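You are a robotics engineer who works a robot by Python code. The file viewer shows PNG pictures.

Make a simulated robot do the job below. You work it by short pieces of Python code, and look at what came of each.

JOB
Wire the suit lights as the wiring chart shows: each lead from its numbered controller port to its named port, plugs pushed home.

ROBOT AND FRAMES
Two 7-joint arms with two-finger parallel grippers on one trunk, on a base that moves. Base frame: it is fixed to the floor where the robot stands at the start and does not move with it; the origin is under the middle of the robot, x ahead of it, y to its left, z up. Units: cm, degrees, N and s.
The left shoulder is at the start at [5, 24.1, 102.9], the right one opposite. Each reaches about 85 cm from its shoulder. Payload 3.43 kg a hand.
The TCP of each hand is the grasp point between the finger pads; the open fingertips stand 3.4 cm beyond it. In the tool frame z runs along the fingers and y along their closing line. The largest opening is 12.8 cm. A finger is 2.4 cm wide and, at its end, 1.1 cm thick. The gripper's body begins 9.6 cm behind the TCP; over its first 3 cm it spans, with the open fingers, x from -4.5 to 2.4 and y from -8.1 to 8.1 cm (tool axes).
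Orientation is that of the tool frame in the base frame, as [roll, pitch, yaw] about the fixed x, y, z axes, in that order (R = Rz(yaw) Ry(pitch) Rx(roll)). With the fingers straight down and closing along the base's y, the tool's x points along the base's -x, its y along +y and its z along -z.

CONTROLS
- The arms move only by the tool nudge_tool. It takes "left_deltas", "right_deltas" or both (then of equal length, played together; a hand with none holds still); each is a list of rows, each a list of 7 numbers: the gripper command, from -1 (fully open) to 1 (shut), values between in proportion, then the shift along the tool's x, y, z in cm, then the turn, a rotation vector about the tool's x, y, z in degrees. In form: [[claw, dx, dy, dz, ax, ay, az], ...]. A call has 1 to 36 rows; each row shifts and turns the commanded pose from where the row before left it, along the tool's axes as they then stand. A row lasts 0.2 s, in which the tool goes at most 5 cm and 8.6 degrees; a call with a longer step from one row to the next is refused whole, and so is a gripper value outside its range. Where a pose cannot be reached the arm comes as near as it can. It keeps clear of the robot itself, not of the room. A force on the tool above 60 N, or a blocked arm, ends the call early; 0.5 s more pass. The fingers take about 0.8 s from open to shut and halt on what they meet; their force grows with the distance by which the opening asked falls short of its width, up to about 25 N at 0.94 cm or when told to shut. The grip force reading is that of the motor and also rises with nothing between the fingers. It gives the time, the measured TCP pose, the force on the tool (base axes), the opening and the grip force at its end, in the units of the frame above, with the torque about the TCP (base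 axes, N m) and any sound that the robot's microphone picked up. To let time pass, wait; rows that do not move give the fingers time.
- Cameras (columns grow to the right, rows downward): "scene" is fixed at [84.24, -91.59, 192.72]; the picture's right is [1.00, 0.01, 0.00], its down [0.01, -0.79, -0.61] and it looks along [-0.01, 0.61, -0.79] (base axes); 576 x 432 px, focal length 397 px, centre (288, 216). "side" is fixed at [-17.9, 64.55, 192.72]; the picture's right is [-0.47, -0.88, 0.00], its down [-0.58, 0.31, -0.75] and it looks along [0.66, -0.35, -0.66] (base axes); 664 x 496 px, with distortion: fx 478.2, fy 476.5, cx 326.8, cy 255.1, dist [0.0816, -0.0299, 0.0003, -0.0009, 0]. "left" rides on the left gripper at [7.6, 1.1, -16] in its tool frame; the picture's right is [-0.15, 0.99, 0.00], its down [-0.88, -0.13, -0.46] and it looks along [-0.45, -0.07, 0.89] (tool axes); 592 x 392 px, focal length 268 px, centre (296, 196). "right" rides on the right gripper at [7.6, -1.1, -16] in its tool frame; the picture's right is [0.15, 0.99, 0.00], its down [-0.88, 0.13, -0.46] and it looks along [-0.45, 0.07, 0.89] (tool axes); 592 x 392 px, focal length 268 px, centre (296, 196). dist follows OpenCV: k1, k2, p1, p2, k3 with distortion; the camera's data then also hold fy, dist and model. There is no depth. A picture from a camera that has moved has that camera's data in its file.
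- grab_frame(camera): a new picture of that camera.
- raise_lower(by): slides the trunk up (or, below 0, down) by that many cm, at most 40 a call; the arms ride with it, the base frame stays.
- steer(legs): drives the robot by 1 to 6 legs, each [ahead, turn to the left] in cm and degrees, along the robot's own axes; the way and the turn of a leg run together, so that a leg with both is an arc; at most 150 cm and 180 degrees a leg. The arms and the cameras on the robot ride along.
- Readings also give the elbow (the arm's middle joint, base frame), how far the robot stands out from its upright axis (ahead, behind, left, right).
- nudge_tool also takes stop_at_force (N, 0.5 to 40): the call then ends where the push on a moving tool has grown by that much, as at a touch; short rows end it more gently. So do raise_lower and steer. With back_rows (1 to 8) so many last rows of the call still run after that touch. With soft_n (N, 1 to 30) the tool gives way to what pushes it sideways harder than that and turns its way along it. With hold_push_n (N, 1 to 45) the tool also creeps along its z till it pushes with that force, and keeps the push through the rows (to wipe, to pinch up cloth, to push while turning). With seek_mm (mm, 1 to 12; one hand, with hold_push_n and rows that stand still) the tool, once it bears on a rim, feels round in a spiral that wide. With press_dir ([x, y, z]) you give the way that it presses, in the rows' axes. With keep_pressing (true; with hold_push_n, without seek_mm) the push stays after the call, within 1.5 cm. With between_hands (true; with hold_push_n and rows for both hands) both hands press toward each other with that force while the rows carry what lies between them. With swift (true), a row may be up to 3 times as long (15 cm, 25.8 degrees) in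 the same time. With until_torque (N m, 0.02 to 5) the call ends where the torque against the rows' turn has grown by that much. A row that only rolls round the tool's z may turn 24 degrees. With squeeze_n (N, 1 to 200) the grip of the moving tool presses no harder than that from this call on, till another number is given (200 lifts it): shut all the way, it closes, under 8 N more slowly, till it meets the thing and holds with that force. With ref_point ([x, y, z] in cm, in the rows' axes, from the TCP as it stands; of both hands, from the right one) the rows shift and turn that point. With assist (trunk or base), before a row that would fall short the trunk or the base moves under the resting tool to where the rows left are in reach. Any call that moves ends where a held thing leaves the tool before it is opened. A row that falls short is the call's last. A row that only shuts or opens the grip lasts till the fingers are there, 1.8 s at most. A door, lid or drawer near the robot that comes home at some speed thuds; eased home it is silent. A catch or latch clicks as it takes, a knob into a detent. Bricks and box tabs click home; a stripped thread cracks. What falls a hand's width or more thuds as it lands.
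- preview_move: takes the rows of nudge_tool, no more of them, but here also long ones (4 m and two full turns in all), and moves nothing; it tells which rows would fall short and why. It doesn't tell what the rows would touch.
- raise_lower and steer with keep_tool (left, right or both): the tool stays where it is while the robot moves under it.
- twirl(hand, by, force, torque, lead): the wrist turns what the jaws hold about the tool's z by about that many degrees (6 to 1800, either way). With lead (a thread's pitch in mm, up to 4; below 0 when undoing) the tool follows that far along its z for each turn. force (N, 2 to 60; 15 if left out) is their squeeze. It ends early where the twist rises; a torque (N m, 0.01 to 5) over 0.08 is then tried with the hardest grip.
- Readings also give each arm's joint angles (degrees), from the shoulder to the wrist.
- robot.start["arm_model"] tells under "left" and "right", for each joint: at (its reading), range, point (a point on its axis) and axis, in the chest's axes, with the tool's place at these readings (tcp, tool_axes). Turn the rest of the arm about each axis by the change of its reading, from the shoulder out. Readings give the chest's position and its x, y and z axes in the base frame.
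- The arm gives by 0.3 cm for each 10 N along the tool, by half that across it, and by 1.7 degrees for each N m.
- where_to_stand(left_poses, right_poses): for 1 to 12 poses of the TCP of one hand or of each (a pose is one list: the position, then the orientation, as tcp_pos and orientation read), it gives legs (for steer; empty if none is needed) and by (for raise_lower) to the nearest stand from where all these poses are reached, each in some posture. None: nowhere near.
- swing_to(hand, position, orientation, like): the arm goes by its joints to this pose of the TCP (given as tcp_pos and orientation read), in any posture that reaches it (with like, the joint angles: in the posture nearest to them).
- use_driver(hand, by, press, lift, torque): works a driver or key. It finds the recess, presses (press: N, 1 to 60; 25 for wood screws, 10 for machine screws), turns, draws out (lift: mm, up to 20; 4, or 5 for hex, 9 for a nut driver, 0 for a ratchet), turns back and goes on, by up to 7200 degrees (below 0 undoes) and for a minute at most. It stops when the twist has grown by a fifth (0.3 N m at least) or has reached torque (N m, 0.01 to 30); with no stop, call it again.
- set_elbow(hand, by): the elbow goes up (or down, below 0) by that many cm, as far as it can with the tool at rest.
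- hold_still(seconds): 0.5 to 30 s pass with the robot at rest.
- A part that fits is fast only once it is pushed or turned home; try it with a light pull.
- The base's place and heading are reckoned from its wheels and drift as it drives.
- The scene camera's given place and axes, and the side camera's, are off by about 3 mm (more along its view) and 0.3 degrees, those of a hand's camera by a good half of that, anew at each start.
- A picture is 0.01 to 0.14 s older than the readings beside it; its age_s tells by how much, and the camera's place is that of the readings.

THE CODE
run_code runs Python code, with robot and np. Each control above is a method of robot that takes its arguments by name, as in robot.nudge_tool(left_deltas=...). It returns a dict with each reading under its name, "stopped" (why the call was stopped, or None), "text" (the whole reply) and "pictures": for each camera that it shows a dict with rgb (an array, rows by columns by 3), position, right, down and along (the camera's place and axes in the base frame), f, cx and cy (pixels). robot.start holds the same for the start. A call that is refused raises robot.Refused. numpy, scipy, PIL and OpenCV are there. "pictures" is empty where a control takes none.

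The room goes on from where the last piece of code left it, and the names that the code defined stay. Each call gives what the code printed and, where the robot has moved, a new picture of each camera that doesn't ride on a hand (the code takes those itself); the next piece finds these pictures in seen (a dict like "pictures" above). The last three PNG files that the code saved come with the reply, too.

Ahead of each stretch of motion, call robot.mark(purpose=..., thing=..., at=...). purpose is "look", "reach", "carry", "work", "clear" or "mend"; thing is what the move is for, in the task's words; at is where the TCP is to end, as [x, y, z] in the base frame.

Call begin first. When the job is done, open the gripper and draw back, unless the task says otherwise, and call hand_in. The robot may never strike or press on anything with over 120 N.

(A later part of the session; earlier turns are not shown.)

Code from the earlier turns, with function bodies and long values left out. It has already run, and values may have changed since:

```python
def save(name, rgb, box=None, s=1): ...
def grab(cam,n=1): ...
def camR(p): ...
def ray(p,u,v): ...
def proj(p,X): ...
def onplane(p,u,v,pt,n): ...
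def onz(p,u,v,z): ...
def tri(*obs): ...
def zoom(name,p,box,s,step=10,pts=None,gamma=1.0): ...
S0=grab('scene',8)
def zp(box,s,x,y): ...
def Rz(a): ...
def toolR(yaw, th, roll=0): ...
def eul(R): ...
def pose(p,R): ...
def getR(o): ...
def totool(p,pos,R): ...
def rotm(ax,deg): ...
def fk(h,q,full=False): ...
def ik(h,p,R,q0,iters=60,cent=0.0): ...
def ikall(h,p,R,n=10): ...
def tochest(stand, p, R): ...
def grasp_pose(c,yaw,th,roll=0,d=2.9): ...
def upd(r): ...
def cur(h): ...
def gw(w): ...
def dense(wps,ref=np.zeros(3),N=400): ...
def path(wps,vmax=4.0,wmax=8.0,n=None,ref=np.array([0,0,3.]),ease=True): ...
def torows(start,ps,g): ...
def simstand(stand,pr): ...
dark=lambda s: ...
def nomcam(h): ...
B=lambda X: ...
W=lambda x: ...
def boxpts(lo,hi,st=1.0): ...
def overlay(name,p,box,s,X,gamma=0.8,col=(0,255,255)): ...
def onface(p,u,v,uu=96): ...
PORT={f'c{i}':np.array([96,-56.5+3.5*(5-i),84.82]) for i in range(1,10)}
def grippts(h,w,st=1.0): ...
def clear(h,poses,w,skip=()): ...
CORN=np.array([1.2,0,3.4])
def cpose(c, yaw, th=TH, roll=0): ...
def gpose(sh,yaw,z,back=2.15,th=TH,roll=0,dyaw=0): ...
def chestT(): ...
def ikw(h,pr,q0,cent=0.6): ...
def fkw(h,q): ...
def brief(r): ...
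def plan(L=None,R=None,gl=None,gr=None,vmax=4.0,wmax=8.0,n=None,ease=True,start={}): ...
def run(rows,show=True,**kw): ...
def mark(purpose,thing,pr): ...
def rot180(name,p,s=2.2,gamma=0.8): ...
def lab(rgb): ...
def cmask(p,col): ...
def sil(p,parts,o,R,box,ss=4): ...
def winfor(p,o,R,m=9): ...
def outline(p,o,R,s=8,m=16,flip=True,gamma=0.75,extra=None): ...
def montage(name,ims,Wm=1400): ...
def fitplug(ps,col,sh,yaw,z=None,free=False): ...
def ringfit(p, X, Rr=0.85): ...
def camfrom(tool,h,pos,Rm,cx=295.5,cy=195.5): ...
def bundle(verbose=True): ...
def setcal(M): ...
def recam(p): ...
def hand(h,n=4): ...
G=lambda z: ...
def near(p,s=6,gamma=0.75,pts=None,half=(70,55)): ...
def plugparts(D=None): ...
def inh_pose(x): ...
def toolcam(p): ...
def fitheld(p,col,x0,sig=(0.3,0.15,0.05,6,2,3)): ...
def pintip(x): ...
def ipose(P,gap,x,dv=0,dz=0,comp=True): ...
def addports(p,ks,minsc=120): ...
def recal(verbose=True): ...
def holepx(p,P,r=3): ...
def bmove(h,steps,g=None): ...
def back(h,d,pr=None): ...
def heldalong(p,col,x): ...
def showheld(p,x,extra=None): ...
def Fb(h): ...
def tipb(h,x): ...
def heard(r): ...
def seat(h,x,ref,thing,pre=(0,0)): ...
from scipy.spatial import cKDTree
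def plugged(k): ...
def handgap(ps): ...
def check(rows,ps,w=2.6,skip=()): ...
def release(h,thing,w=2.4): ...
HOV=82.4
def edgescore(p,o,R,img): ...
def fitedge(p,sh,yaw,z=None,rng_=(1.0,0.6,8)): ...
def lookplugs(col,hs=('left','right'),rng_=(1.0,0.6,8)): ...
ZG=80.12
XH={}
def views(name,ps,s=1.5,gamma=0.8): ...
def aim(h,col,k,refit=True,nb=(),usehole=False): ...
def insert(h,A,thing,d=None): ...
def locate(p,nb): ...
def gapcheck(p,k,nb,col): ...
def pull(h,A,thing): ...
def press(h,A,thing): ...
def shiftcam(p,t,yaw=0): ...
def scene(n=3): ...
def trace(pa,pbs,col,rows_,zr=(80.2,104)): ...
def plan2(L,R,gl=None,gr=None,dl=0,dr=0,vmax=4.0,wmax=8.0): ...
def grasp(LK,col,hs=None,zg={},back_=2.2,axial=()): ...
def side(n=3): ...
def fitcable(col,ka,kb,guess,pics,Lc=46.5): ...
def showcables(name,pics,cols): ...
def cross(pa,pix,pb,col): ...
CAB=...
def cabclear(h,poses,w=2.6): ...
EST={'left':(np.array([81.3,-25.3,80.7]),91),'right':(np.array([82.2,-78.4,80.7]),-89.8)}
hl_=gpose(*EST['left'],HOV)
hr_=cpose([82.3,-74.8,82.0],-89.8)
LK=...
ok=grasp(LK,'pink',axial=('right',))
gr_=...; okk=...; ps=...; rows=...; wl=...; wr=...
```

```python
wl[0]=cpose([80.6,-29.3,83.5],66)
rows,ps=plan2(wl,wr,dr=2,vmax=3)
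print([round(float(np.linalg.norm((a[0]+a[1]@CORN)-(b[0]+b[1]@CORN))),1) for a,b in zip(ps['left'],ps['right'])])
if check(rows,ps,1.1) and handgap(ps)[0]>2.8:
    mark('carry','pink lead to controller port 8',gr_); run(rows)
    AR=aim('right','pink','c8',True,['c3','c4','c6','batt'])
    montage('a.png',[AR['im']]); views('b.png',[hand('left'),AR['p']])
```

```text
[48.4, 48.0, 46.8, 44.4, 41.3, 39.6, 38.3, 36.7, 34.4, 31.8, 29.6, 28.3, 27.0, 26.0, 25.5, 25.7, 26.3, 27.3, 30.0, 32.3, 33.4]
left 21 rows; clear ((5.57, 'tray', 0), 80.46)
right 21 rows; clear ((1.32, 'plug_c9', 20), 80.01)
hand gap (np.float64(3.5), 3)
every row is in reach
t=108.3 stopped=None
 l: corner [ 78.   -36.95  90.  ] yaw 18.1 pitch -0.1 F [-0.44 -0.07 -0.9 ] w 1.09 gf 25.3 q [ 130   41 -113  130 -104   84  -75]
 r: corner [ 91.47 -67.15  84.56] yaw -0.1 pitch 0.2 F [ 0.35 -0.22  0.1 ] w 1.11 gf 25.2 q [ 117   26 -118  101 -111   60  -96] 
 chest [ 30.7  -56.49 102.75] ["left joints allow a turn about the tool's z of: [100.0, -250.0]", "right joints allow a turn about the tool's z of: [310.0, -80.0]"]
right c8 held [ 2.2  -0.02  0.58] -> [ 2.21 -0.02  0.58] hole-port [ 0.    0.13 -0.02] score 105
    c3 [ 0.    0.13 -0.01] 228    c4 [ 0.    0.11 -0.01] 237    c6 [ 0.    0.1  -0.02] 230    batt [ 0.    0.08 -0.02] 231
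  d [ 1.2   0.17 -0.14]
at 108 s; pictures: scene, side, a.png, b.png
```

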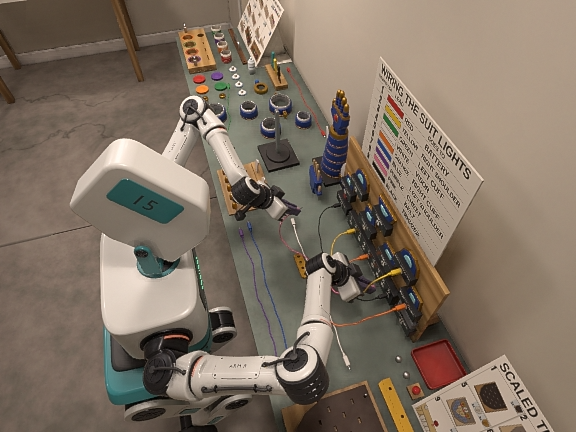

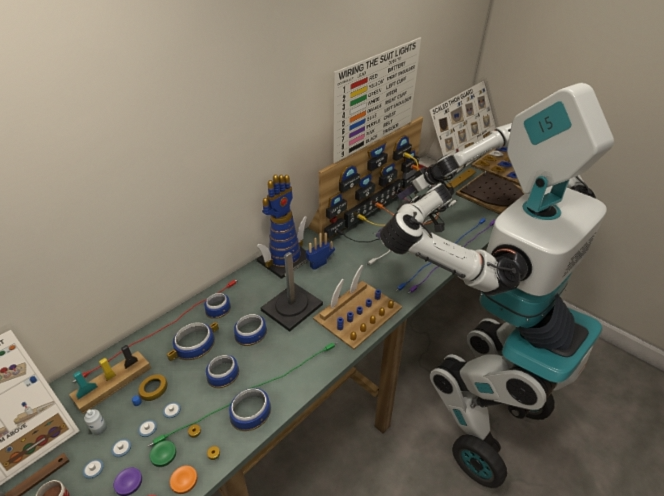

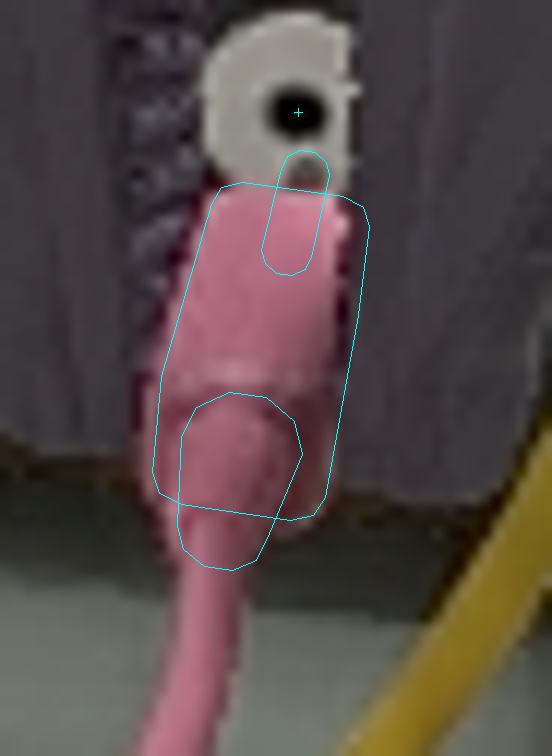

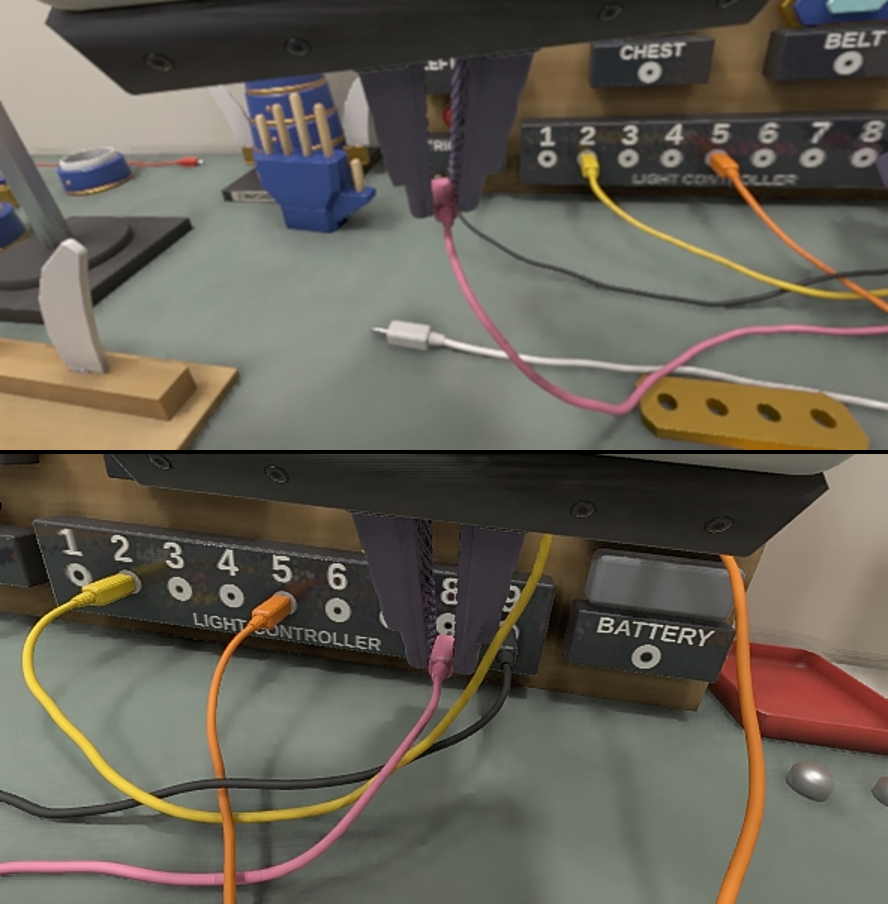

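```python
ok=insert('right',AR,'pink plug into controller port 8'); print(ok)
if ok:
    plugged('c8'); release('right','pink plug in controller port 8',2.2)
    gl_=ipose(PORT['belt'],1.3,XH['left'])
    wr=[back('right',4),cpose([79,-68,93],-3),cpose([75,-78,94],-15),cpose([76,-88,92],-30)]
    wl=[cpose([81,-48,93],6),cpose([86.5,-61,93],0),gl_]
    for dl in (3,5,7,9):
        rows,ps=plan2(wl,wr,dl=dl,vmax=3.5); print(dl,handgap(ps))
        if handgap(ps)[0]>3.5: break
    if check(rows,ps,1.1,skip=('plug_c8',)) and handgap(ps)[0]>3:
        mark('carry','pink plug to BELT port',gl_); run(rows)
        AL=aim('left','pink','belt',True,['chest','c3','c4','c6'])
        montage('a.png',[AR['im2'],AL['im']]); views('b.png',[AL['p'],hand('right')])
```

```text
fed [ 0.49 -0.05  0.03] [-3.78 -0.7   0.7 ] None []
pressed [ 1.49  0.04 -0.01] [-12.67  -2.63   3.5 ] None ['heard: snap'] 1.11
pulled [1.4  0.01 0.04] [2.4 0.3 1. ] []
True
3 (np.float64(7.9), 6)
left 14 rows; clear ((3.09, 'belt', 13), 90.13)
right 14 rows; clear ((1.38, 'ctl', 0), 85.57)
hand gap (np.float64(7.9), 6)
every row is in reach
t=116.9 stopped=None
 l: corner [ 91.19 -64.12  92.23] yaw -0.2 pitch 0.0 F [-0.26  0.19 -1.1 ] w 1.09 gf 24.5 q [ 117   -4 -105   73  -99   73 -100]
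 r: corner [ 76.11 -87.85  92.11] yaw -29.8 pitch 0.3 F [ 0.13 -0.25 -0.1 ] w 2.21 gf 0.1 q [ 141   58 -122  132 -103   88  -82] 
 chest [ 30.72 -56.61 102.62] ["left joints allow a turn about the tool's z of: [70.0, -300.0]", "right joints allow a turn about the tool's z of: [250.0, -90.0]"]
left belt held [ 2.25 -0.02  0.6 ] -> [ 2.28 -0.02  0.6 ] hole-port [0.   0.07 0.01] score 59
    chest [0.   0.1  0.02] 240    c3 [0.   0.09 0.02] 211    c4 [0.   0.08 0.04] 204    c6 [0.   0.09 0.02] 213
  d [ 1.43  0.18 -0.07]
at 117 s; pictures: scene, side, a.png, b.png
```

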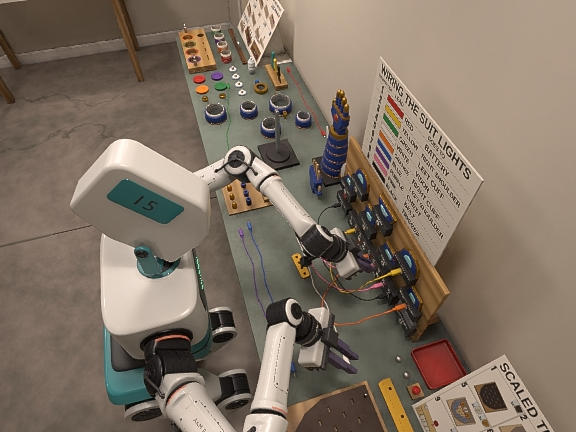

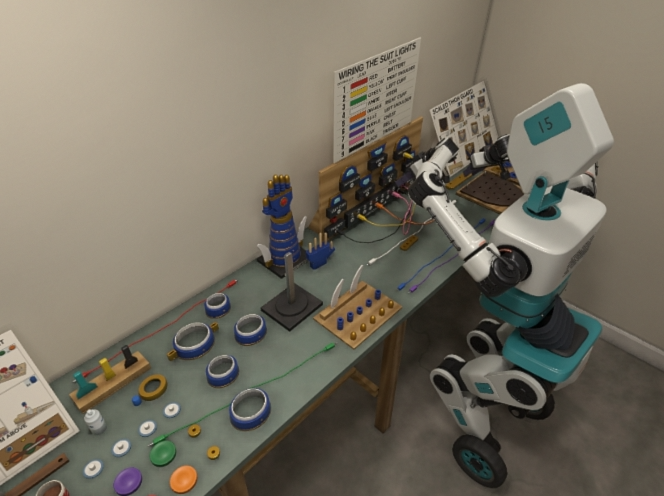

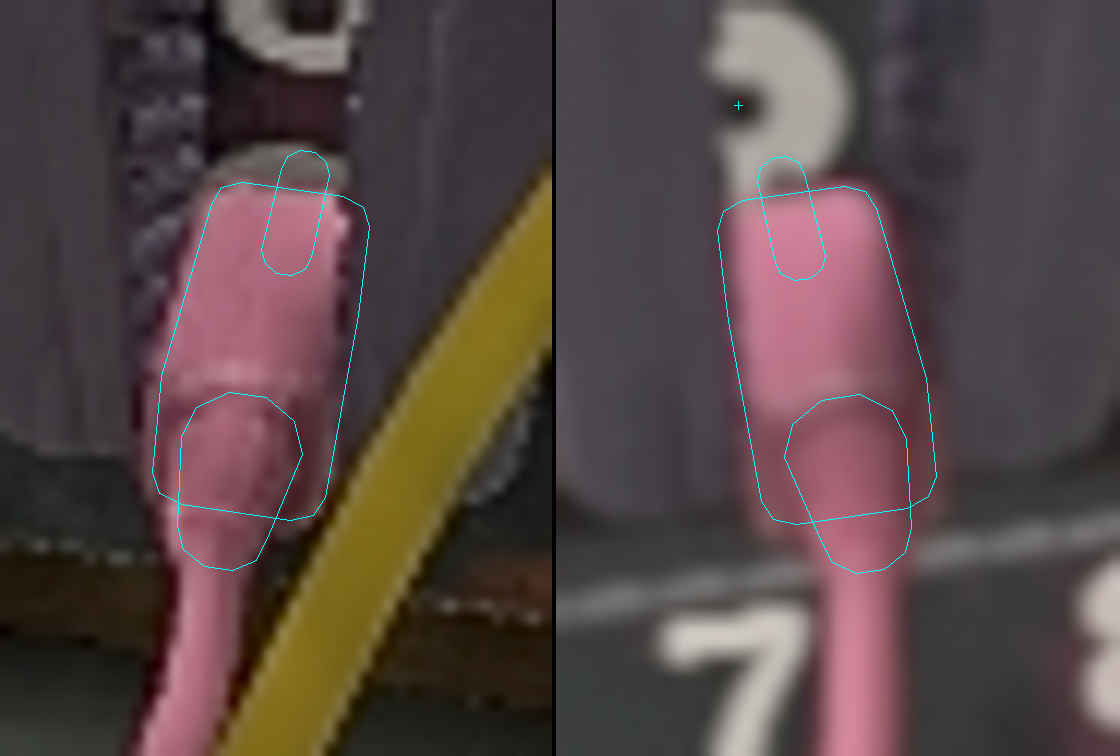

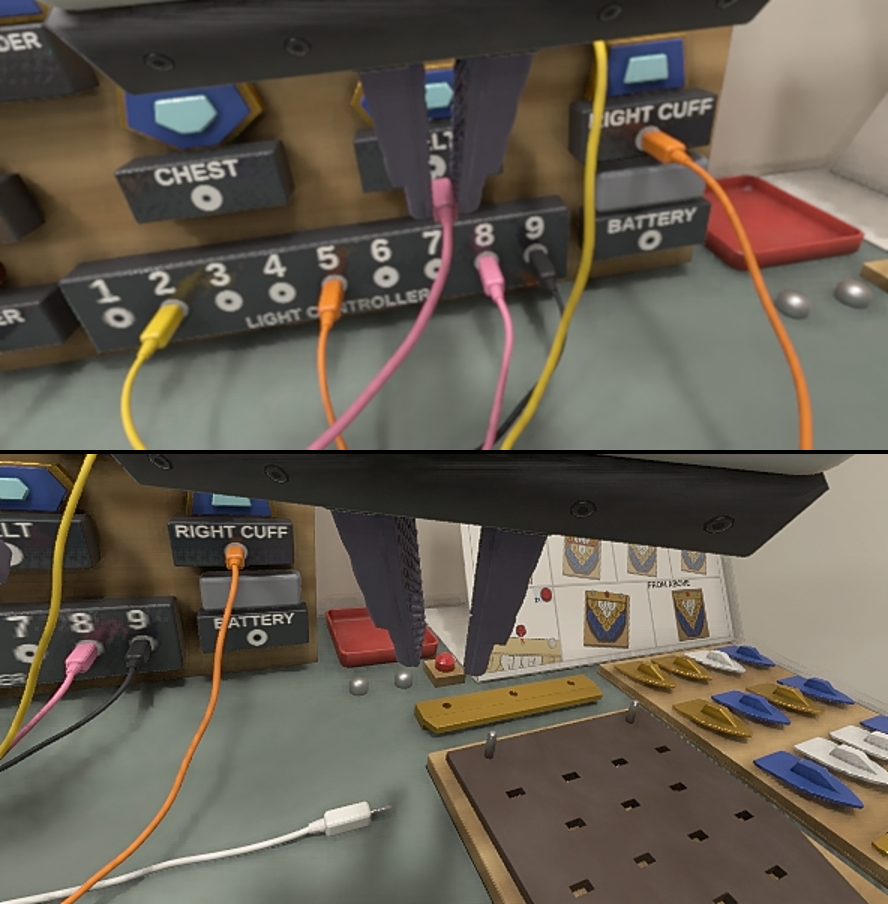

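```python
ok=insert('left',AL,'pink plug into BELT port'); print(ok)
if ok: plugged('belt'); release('left','pink plug in BELT port')
S5=scene(4); D5=side(4); Rq=hand('right')
montage('a.png',[zoom(None,S0,(280,235,330,295),8,10),zoom(None,S5,(280,235,330,295),8,10),AL.get('im2',AL['im'])])
montage('b.png',[zoom(None,S5,(270,180,440,370),5,20),zoom(None,D5,(340,160,480,280),6,20)],Wm=1800)
print(fitedge(Rq,[78.2,-85.2],-91))
```

```text
fed [ 0.5  -0.07 -0.07] [-3.04  0.01  1.2 ] None []
pressed [ 1.61 -0.   -0.03] [-10.31   3.55   0.5 ] None ['heard: snap'] 1.09
pulled [ 1.6   0.02 -0.05] [ 2.09 -2.02 -2.  ] []
True
(array([ 78.23, -85.14,  80.68]), np.float64(-90.77307725694567), np.float64(9.637816893493351))
at 122 s; pictures: scene, side, a.png, b.png
```

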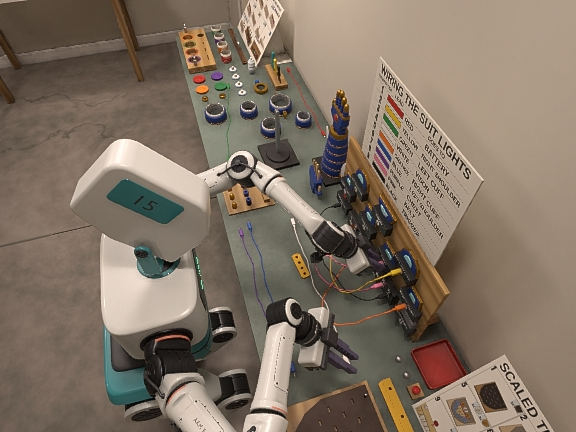

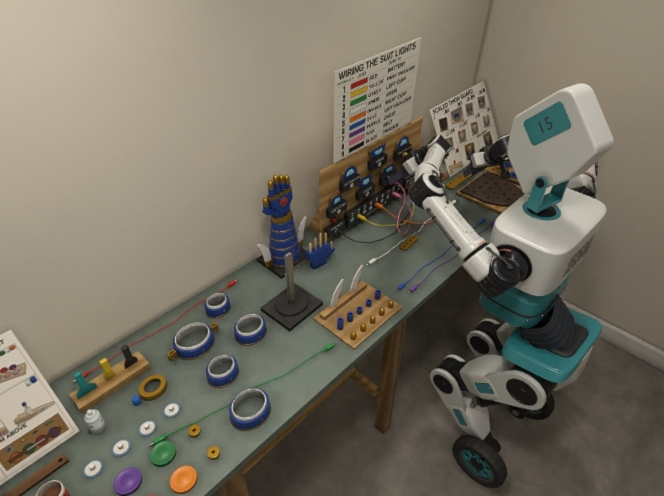

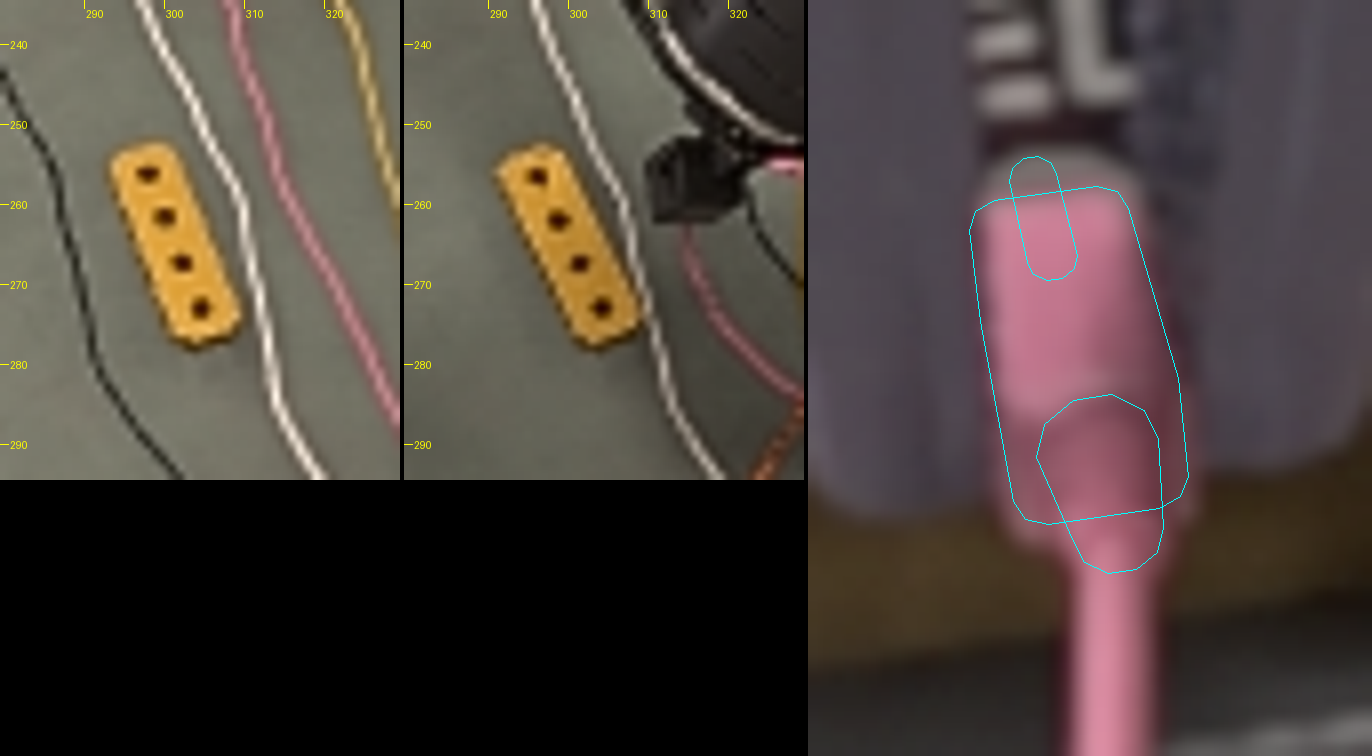

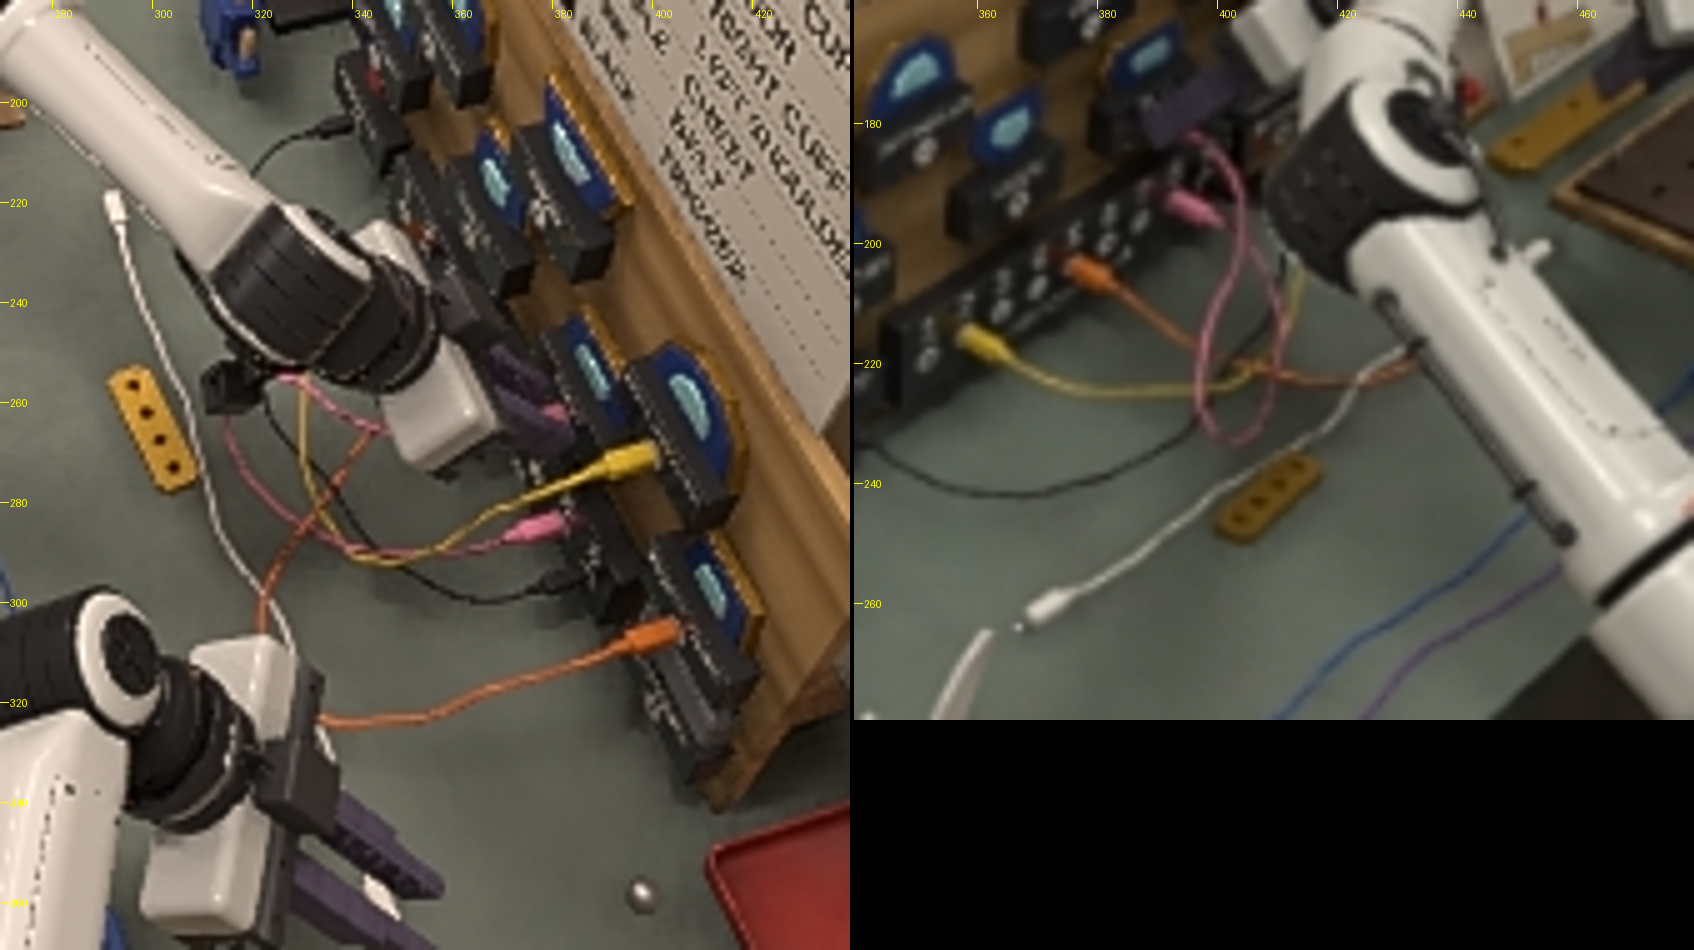

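```python
CAB['pink']=np.array([[92.6,-64.1,92.7],[90,-63,91.7],[86.5,-59,89],[83,-54,86],[80.5,-51,83]])
EST={'left':(np.array([78.4,-32.1,80.7]),91),'right':(np.array([78.2,-85.2,80.7]),-91)}
hl_=gpose(*EST['left'],HOV); hr_=gpose(*EST['right'],HOV)
wl=[back('left',4),cpose([85,-56,98],3),cpose([80,-40,94],28),cpose([78.6,-34,86],72),hl_]
wr=[cpose([77.5,-85,87],-65),hr_]
for dr in (4,6,8,2,0):
    rows,ps=plan2(wl,wr,gw(2.6),gw(2.6),dr=dr); print(dr,handgap(ps))
    if handgap(ps)[0]>3.5: break
okk=check(rows,ps,skip=('plug_belt',)); print(cabclear('left',ps['left'])); print(cabclear('right',ps['right']))
if okk and handgap(ps)[0]>2.8:
    mark('reach','white lead, both plugs',hr_); run(rows)
    LK=lookplugs('white'); views('b.png',[LK['left'][2],LK['right'][2]])
```

```text
4 (np.float64(5.9), 17)
left 18 rows; clear ((1.1, 'belt', 0), 82.4)
right 18 rows; clear ((4.9, 'leather', 11), 82.4)
hand gap (np.float64(5.9), 17)
every row is in reach
{'yellow': [3.2, 3.6, 5.8, 9.0, 12.3, 15.3, 16.4, 17.5, 19.0, 19.8, 20.3, 20.1, 19.2, 17.8, 15.2, 12.8, 11.0, 10.2], 'orange': [11.6, 12.3, 14.8, 18.0, 20.4, 21.5, 23.1, 25.2, 27.1, 26.9, 26.6, 25.8, 23.7, 21.6, 19.6, 17.9, 16.9, 16.4], 'pink': [1.5, 3.4, 5.5, 7.4, 9.1, 10.4, 11.4, 12.6, 14.0, 14.5, 15.0, 15.2, 14.6, 13.6, 12.7, 9.9, 7.7, 6.6]}
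{'yellow': [18.8, 18.8, 18.8, 18.8, 18.1, 16.6, 14.6, 12.5, 10.5, 8.7, 7.0, 5.2, 3.7, 3.1, 3.1, 3.1, 3.1, 3.1], 'orange': [11.9, 11.9, 11.9, 11.9, 11.5, 10.8, 9.8, 8.5, 7.3, 6.3, 5.1, 3.9, 2.8, 2.3, 2.3, 2.3, 2.3, 2.3], 'pink': [25.4, 25.4, 25.4, 25.4, 24.5, 22.8, 20.6, 18.6, 16.7, 15.0, 13.3, 11.6, 10.3, 9.2, 9.2, 9.2, 9.2, 9.2]}
t=126.4 stopped=None
 l: corner [ 78.28 -34.41  82.25] yaw 90.9 pitch 0.3 F [ 0.2  -0.69  0.5 ] w 2.6 gf 0.0 q [ 114   14 -121   88  -81  104  -25]
 r: corner [ 78.28 -83.14  82.33] yaw -90.8 pitch -0.1 F [-1.01 -0.21  0.3 ] w 2.6 gf 0.0 q [ 116   20 -123   92  -84  102  -28] 
 chest [ 30.7  -56.63 102.81] ["left joints allow a turn about the tool's z of: [140.0, -200.0]", "right joints allow a turn about the tool's z of: [200.0, -140.0]"]
left prior (array([ 78.4, -32.1,  80.7]), 91) fit [ 78.77 -32.16  80.66] 86.6 score 6.6 edge 0.04
right prior (array([ 78.2, -85.2,  80.7]), -91) fit [ 78.27 -85.14  80.68] -89.9 score 9.7 edge 0.06
at 126 s; pictures: scene, side, a.png, b.png
```

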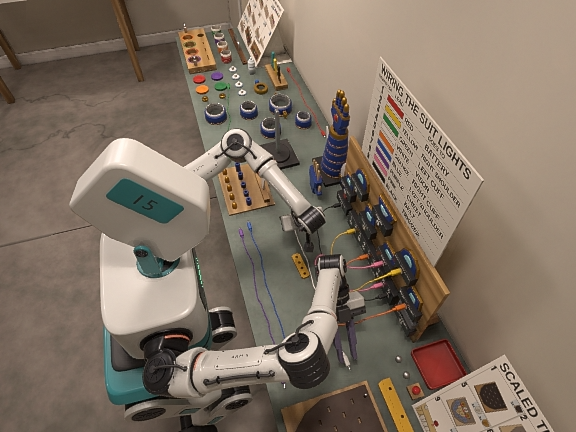

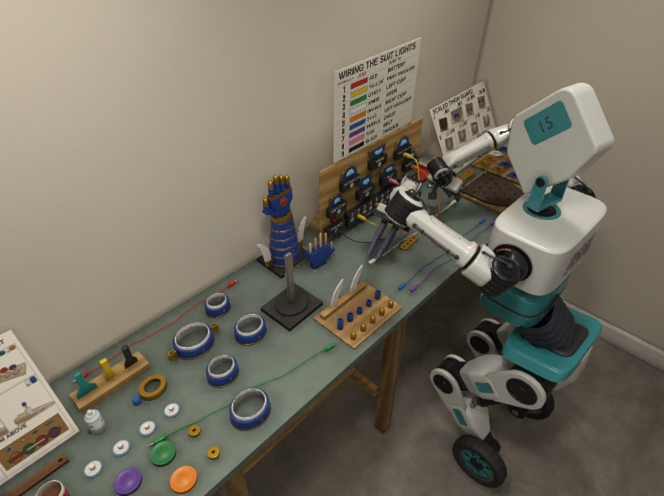

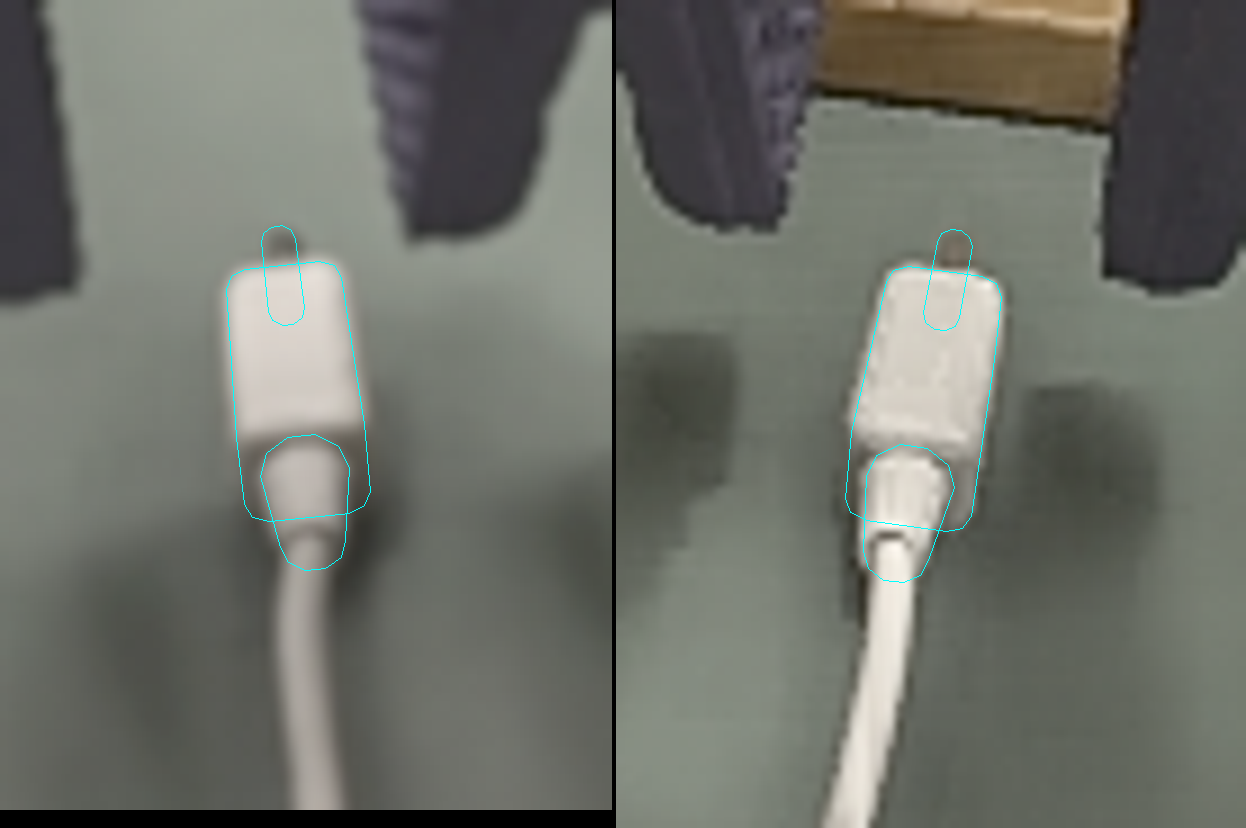

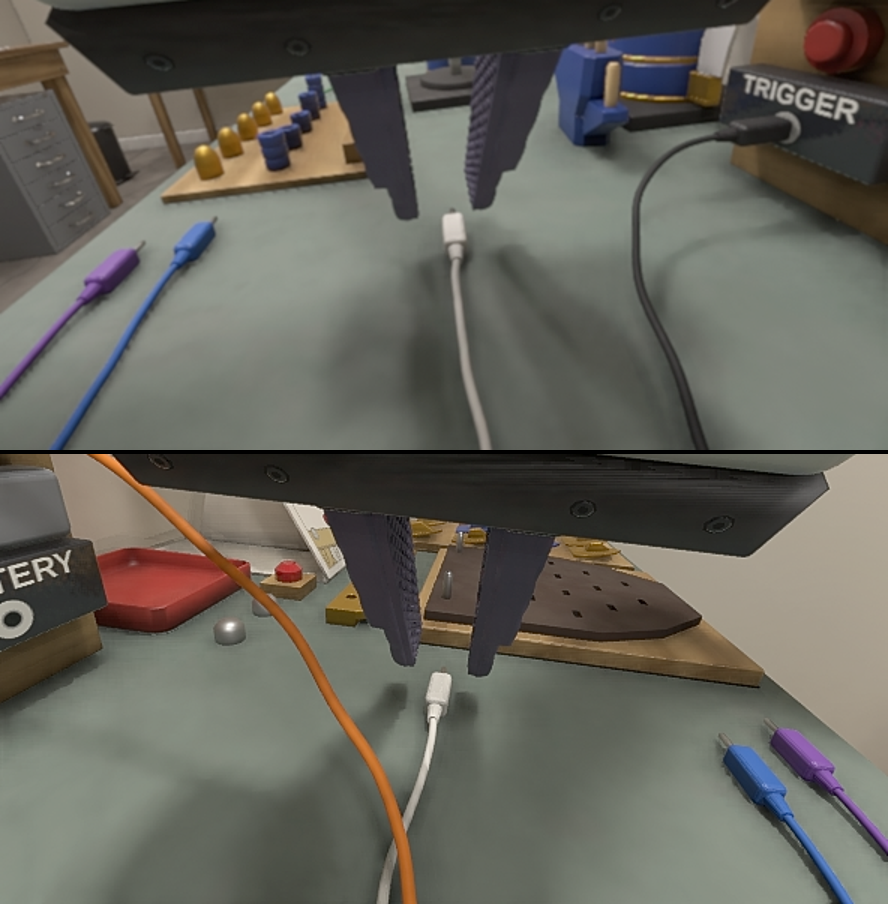

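```python
ok=grasp(LK,'white')
if ok:
    gl_=ipose(PORT['c4'],1.3,XH['left'])
    wl=[cpose([78.3,-34.9,86],83),cpose([72.5,-35.8,91],64),cpose([75,-45,93],22),cpose([85,-52.6,88.8],0),gl_]
    wr=[cpose([78,-82.4,86],-86),cpose([72.5,-81.5,91],-66),cpose([72,-80,99],-38),cpose([76,-77,104],-15)]
    rows,ps=plan(L=wl,R=wr,vmax=3)
    n1=len(path([cur('left')]+wl[:2],3,8))
    print([round(float(np.linalg.norm((a[0]+a[1]@CORN)-(b[0]+b[1]@CORN))),1) for a,b in zip(ps['left'],ps['right'])])
    print([B(a[0]+a[1]@CORN).round(0).tolist() for a in ps['left'][:9]],[B(a[0]+a[1]@CORN).round(0).tolist() for a in ps['right'][:9]])
    okk=check(rows,ps,1.1); print(cabclear('left',ps['left'],1.1))
```

```text
t=128.8 stopped=None
 l: corner [ 78.65 -34.26  80.21] yaw 86.6 pitch -0.1 F [ 0.2  -0.38  0.1 ] w 1.13 gf 25.0 q [ 112   15 -122   91  -85  101  -26]
 r: corner [ 78.19 -82.78  80.16] yaw -90.4 pitch -0.1 F [-0.77  0.56 -0.1 ] w 1.13 gf 25.4 q [ 113   20 -124   93  -85  101  -26] 
 chest [ 30.69 -56.63 102.81] ["left joints allow a turn about the tool's z of: [140.0, -200.0]", "right joints allow a turn about the tool's z of: [200.0, -140.0]"]
left [ 2.16 -0.02  0.49  0.    0.    0.  ] misfit -0.06
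right [ 2.41 -0.02  0.61  0.    0.    0.  ] misfit 0.34
[48.4, 48.1, 47.6, 47.2, 46.9, 46.2, 44.8, 42.9, 40.6, 38.3, 36.1, 33.9, 32.4, 31.5, 31.3, 32.0, 33.0, 33.9, 34.5]
[[79.0, -34.0, 81.0], [79.0, -35.0, 84.0], [78.0, -35.0, 87.0], [76.0, -35.0, 89.0], [74.0, -35.0, 90.0], [72.0, -36.0, 91.0], [73.0, -37.0, 92.0], [73.0, -39.0, 92.0], [73.0, -41.0, 93.0]] [[78.0, -83.0, 81.0], [78.0, -83.0, 82.0], [78.0, -83.0, 84.0], [78.0, -82.0, 86.0], [77.0, -82.0, 88.0], [75.0, -82.0, 89.0], [74.0, -82.0, 90.0], [73.0, -82.0, 91.0], [72.0, -81.0, 92.0]]
left 19 rows; clear ((1.32, 'plug_c5', 18), 81.39)
right 19 rows; clear ((5.42, 'leather', 0), 80.93)
hand gap (np.float64(5.0), 3)
every row is in reach
{'yellow': [9.7, 11.9, 14.9, 18.4, 20.6, 21.9, 22.2, 21.2, 19.6, 17.9, 16.2, 13.9, 11.6, 9.8, 8.6, 8.4, 8.9, 9.1, 8.4], 'orange': [15.7, 17.1, 19.0, 21.4, 24.2, 26.8, 27.0, 26.7, 26.3, 24.9, 23.1, 20.7, 18.6, 17.0, 16.0, 16.0, 16.1, 15.2, 14.9], 'pink': [6.8, 8.9, 12.0, 14.5, 16.5, 17.6, 17.0, 15.9, 14.5, 13.2, 12.0, 10.0, 7.6, 5.2, 3.1, 2.5, 2.5, 2.8, 3.0]}
at 129 s; pictures: scene, side, a.png
```

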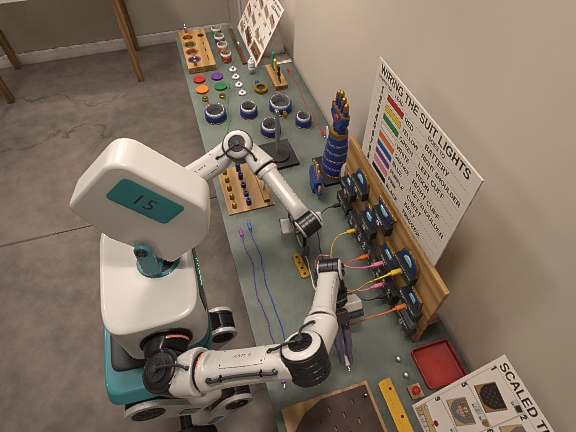

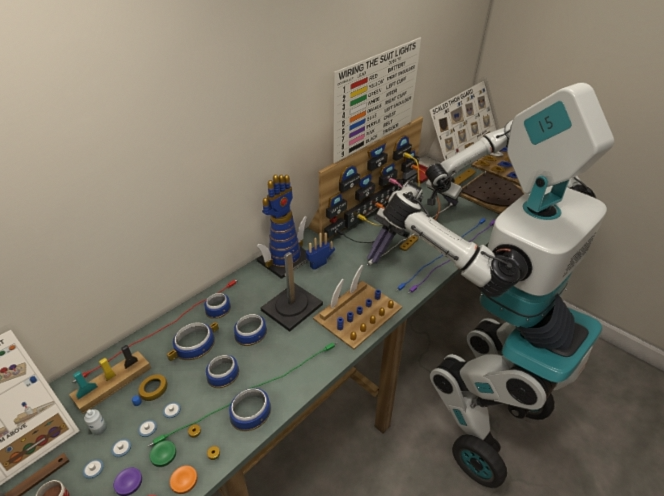

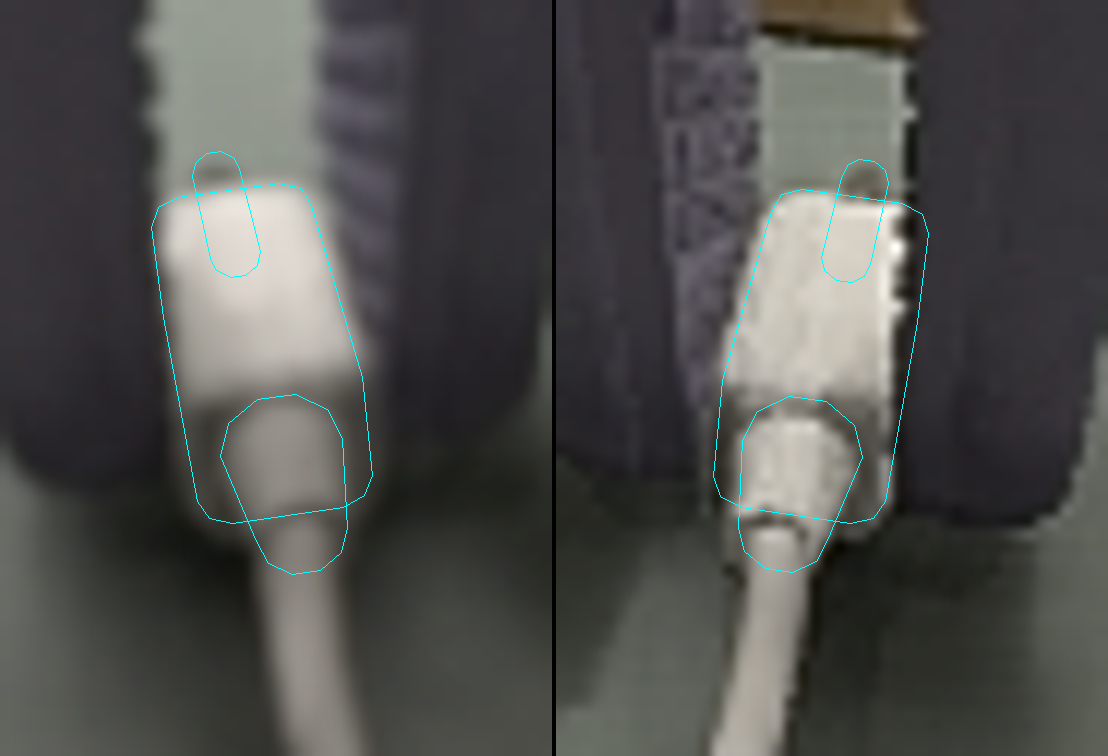

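```python
mark('carry','white lead to controller port 4',gl_); run(rows)
AL=aim('left','white','c4',True,['c1','c7','c6','trig','batt'])
montage('a.png',[AL['im']]); views('b.png',[AL['p'],hand('right')])
```

```text
t=133.1 stopped=None
 l: corner [ 91.44 -53.13  84.62] yaw 0.1 pitch 0.1 F [ 0.26 -0.5  -0.1 ] w 1.13 gf 25.2 q [ 112   16 -111   94 -111   66  -93]
 r: corner [ 76.24 -77.05 104.  ] yaw -14.9 pitch 0.3 F [-0.02 -0.73  0.5 ] w 1.12 gf 25.2 q [ 144   44 -103  119  -84   91  -95] 
 chest [ 30.74 -56.6  102.67] ["left joints allow a turn about the tool's z of: [80.0, -300.0]", "right joints allow a turn about the tool's z of: [270.0, -70.0]"]
left c4 held [ 2.16 -0.02  0.49] -> [ 2.17 -0.02  0.49] hole-port [0.   0.05 0.02] score 64
    c1 [0.   0.04 0.04] 242    c7 [0.   0.07 0.02] 187    c6 [0.   0.07 0.03] 208    trig [ 0.   -0.09  0.11] 74    batt [0.   0.07 0.03] 222
  d [ 1.14  0.11 -0.06]
at 133 s; pictures: scene, side, a.png, b.png
```

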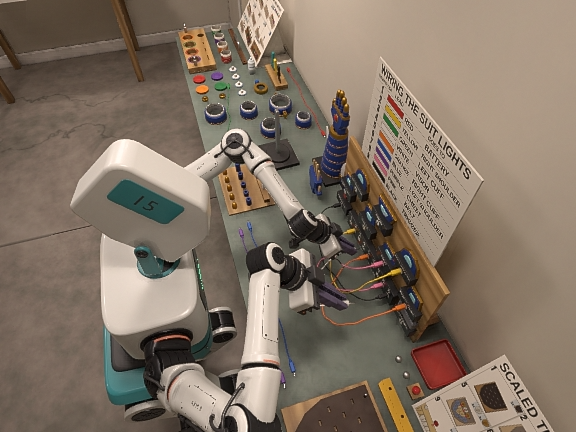

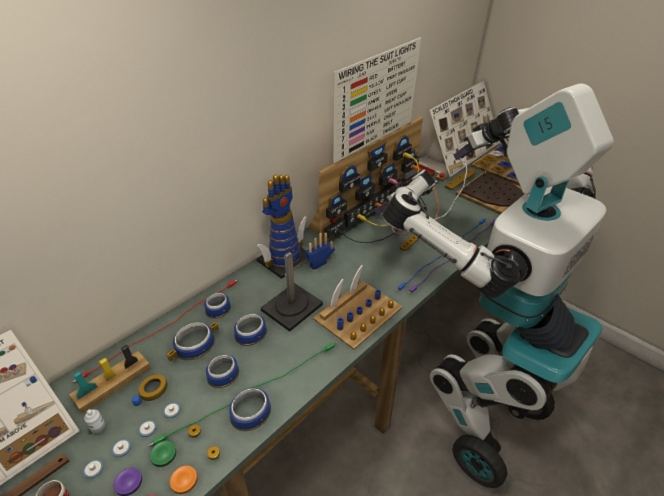

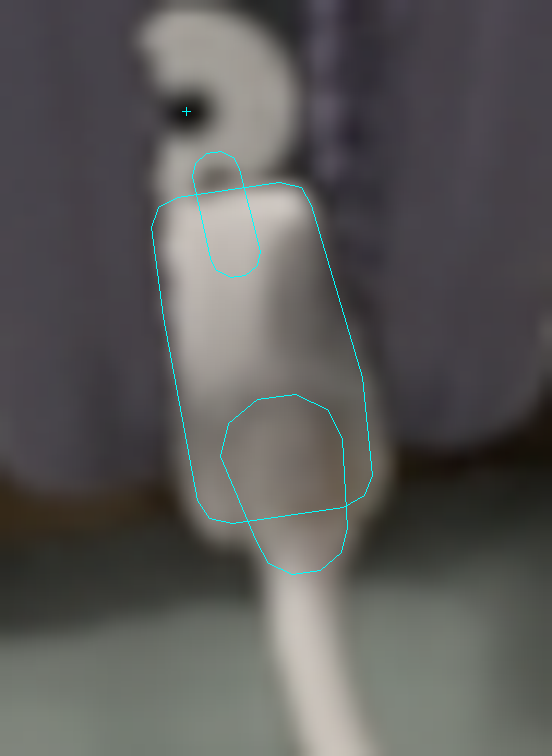

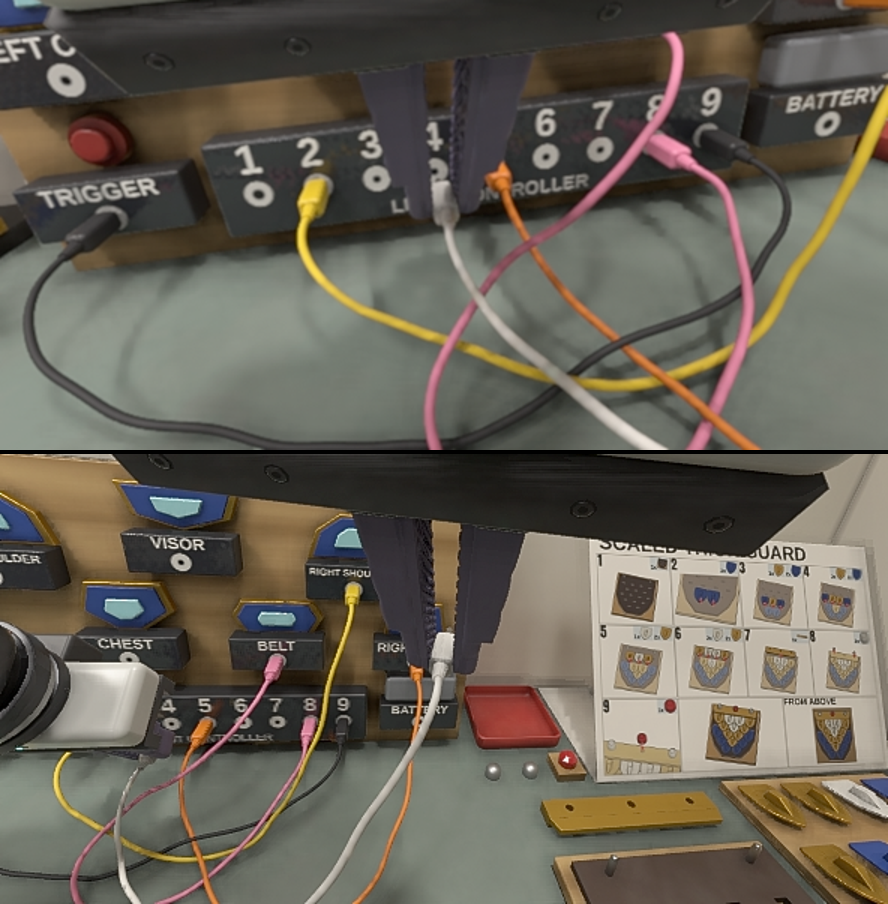

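```python
ok=insert('left',AL,'white plug into controller port 4'); print(ok)
if ok:
    plugged('c4'); release('left','white plug in controller port 4',2.2)
    gr_=ipose(PORT['visor'],1.3,XH['right'])
    wl=[back('left',4),cpose([83,-49,95],0),cpose([76,-33,101],-8)]
    wr=[cpose([82,-64,104],-3),cpose([87,-57.5,102.8],0),gr_]
    for dr in (3,5,7,9):
        rows,ps=plan2(wl,wr,gl=gw(2.6),dr=dr,vmax=3.5); print(dr,handgap(ps))
        if handgap(ps)[0]>3.5: break
    if check(rows,ps,1.1,skip=('plug_c4',)) and handgap(ps)[0]>3:
        mark('carry','white plug to VISOR port',gr_); run(rows)
        AR=aim('right','white','visor',True,['chest','Lsh','Lcuff','c3'])
        montage('a.png',[AL['im2'],AR['im']]); views('b.png',[hand('left'),AR['p']])
```

```text
fed [0.61 0.01 0.07] [-3.4   0.86  1.4 ] None []
pressed [ 1.46 -0.02  0.01] [-11.89   3.2    1.6 ] None ['heard: snap'] 1.13
pulled [1.42 0.04 0.08] [ 2.31 -0.31 -0.7 ] []
True
3 (np.float64(7.9), 6)
left 13 rows; clear ((1.12, 'ctl', 0), 85.68)
right 13 rows; clear ((3.25, 'visor', 12), 102.15)
hand gap (np.float64(7.9), 6)
every row is in reach
t=141.9 stopped=None
 l: corner [ 76.08 -33.07 100.99] yaw -8.3 pitch -0.2 F [0.16 0.16 0.1 ] w 2.61 gf 0.0 q [ 137   65  -98  126  -86   82 -126]
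 r: corner [ 91.14 -56.53 102.06] yaw 0.2 pitch 0.0 F [-0.39  0.44  0.  ] w 1.12 gf 24.3 q [ 127    8 -103   76  -90   76 -112] 
 chest [ 30.84 -56.63 102.58] ["left joints allow a turn about the tool's z of: [40.0, -290.0]", "right joints allow a turn about the tool's z of: [280.0, -60.0]"]
right visor held [ 2.41 -0.02  0.61] -> [ 2.4  -0.02  0.61] hole-port [ 0.    0.07 -0.07] score 103
    chest [ 0.    0.06 -0.1 ] 256    Lsh [ 0.    0.09 -0.09] 281    Lcuff [ 0.    0.14 -0.14] 269    c3 [ 0.    0.05 -0.15] 238
  d [ 1.39  0.07 -0.  ]
at 142 s; pictures: scene, side, a.png, b.png
```

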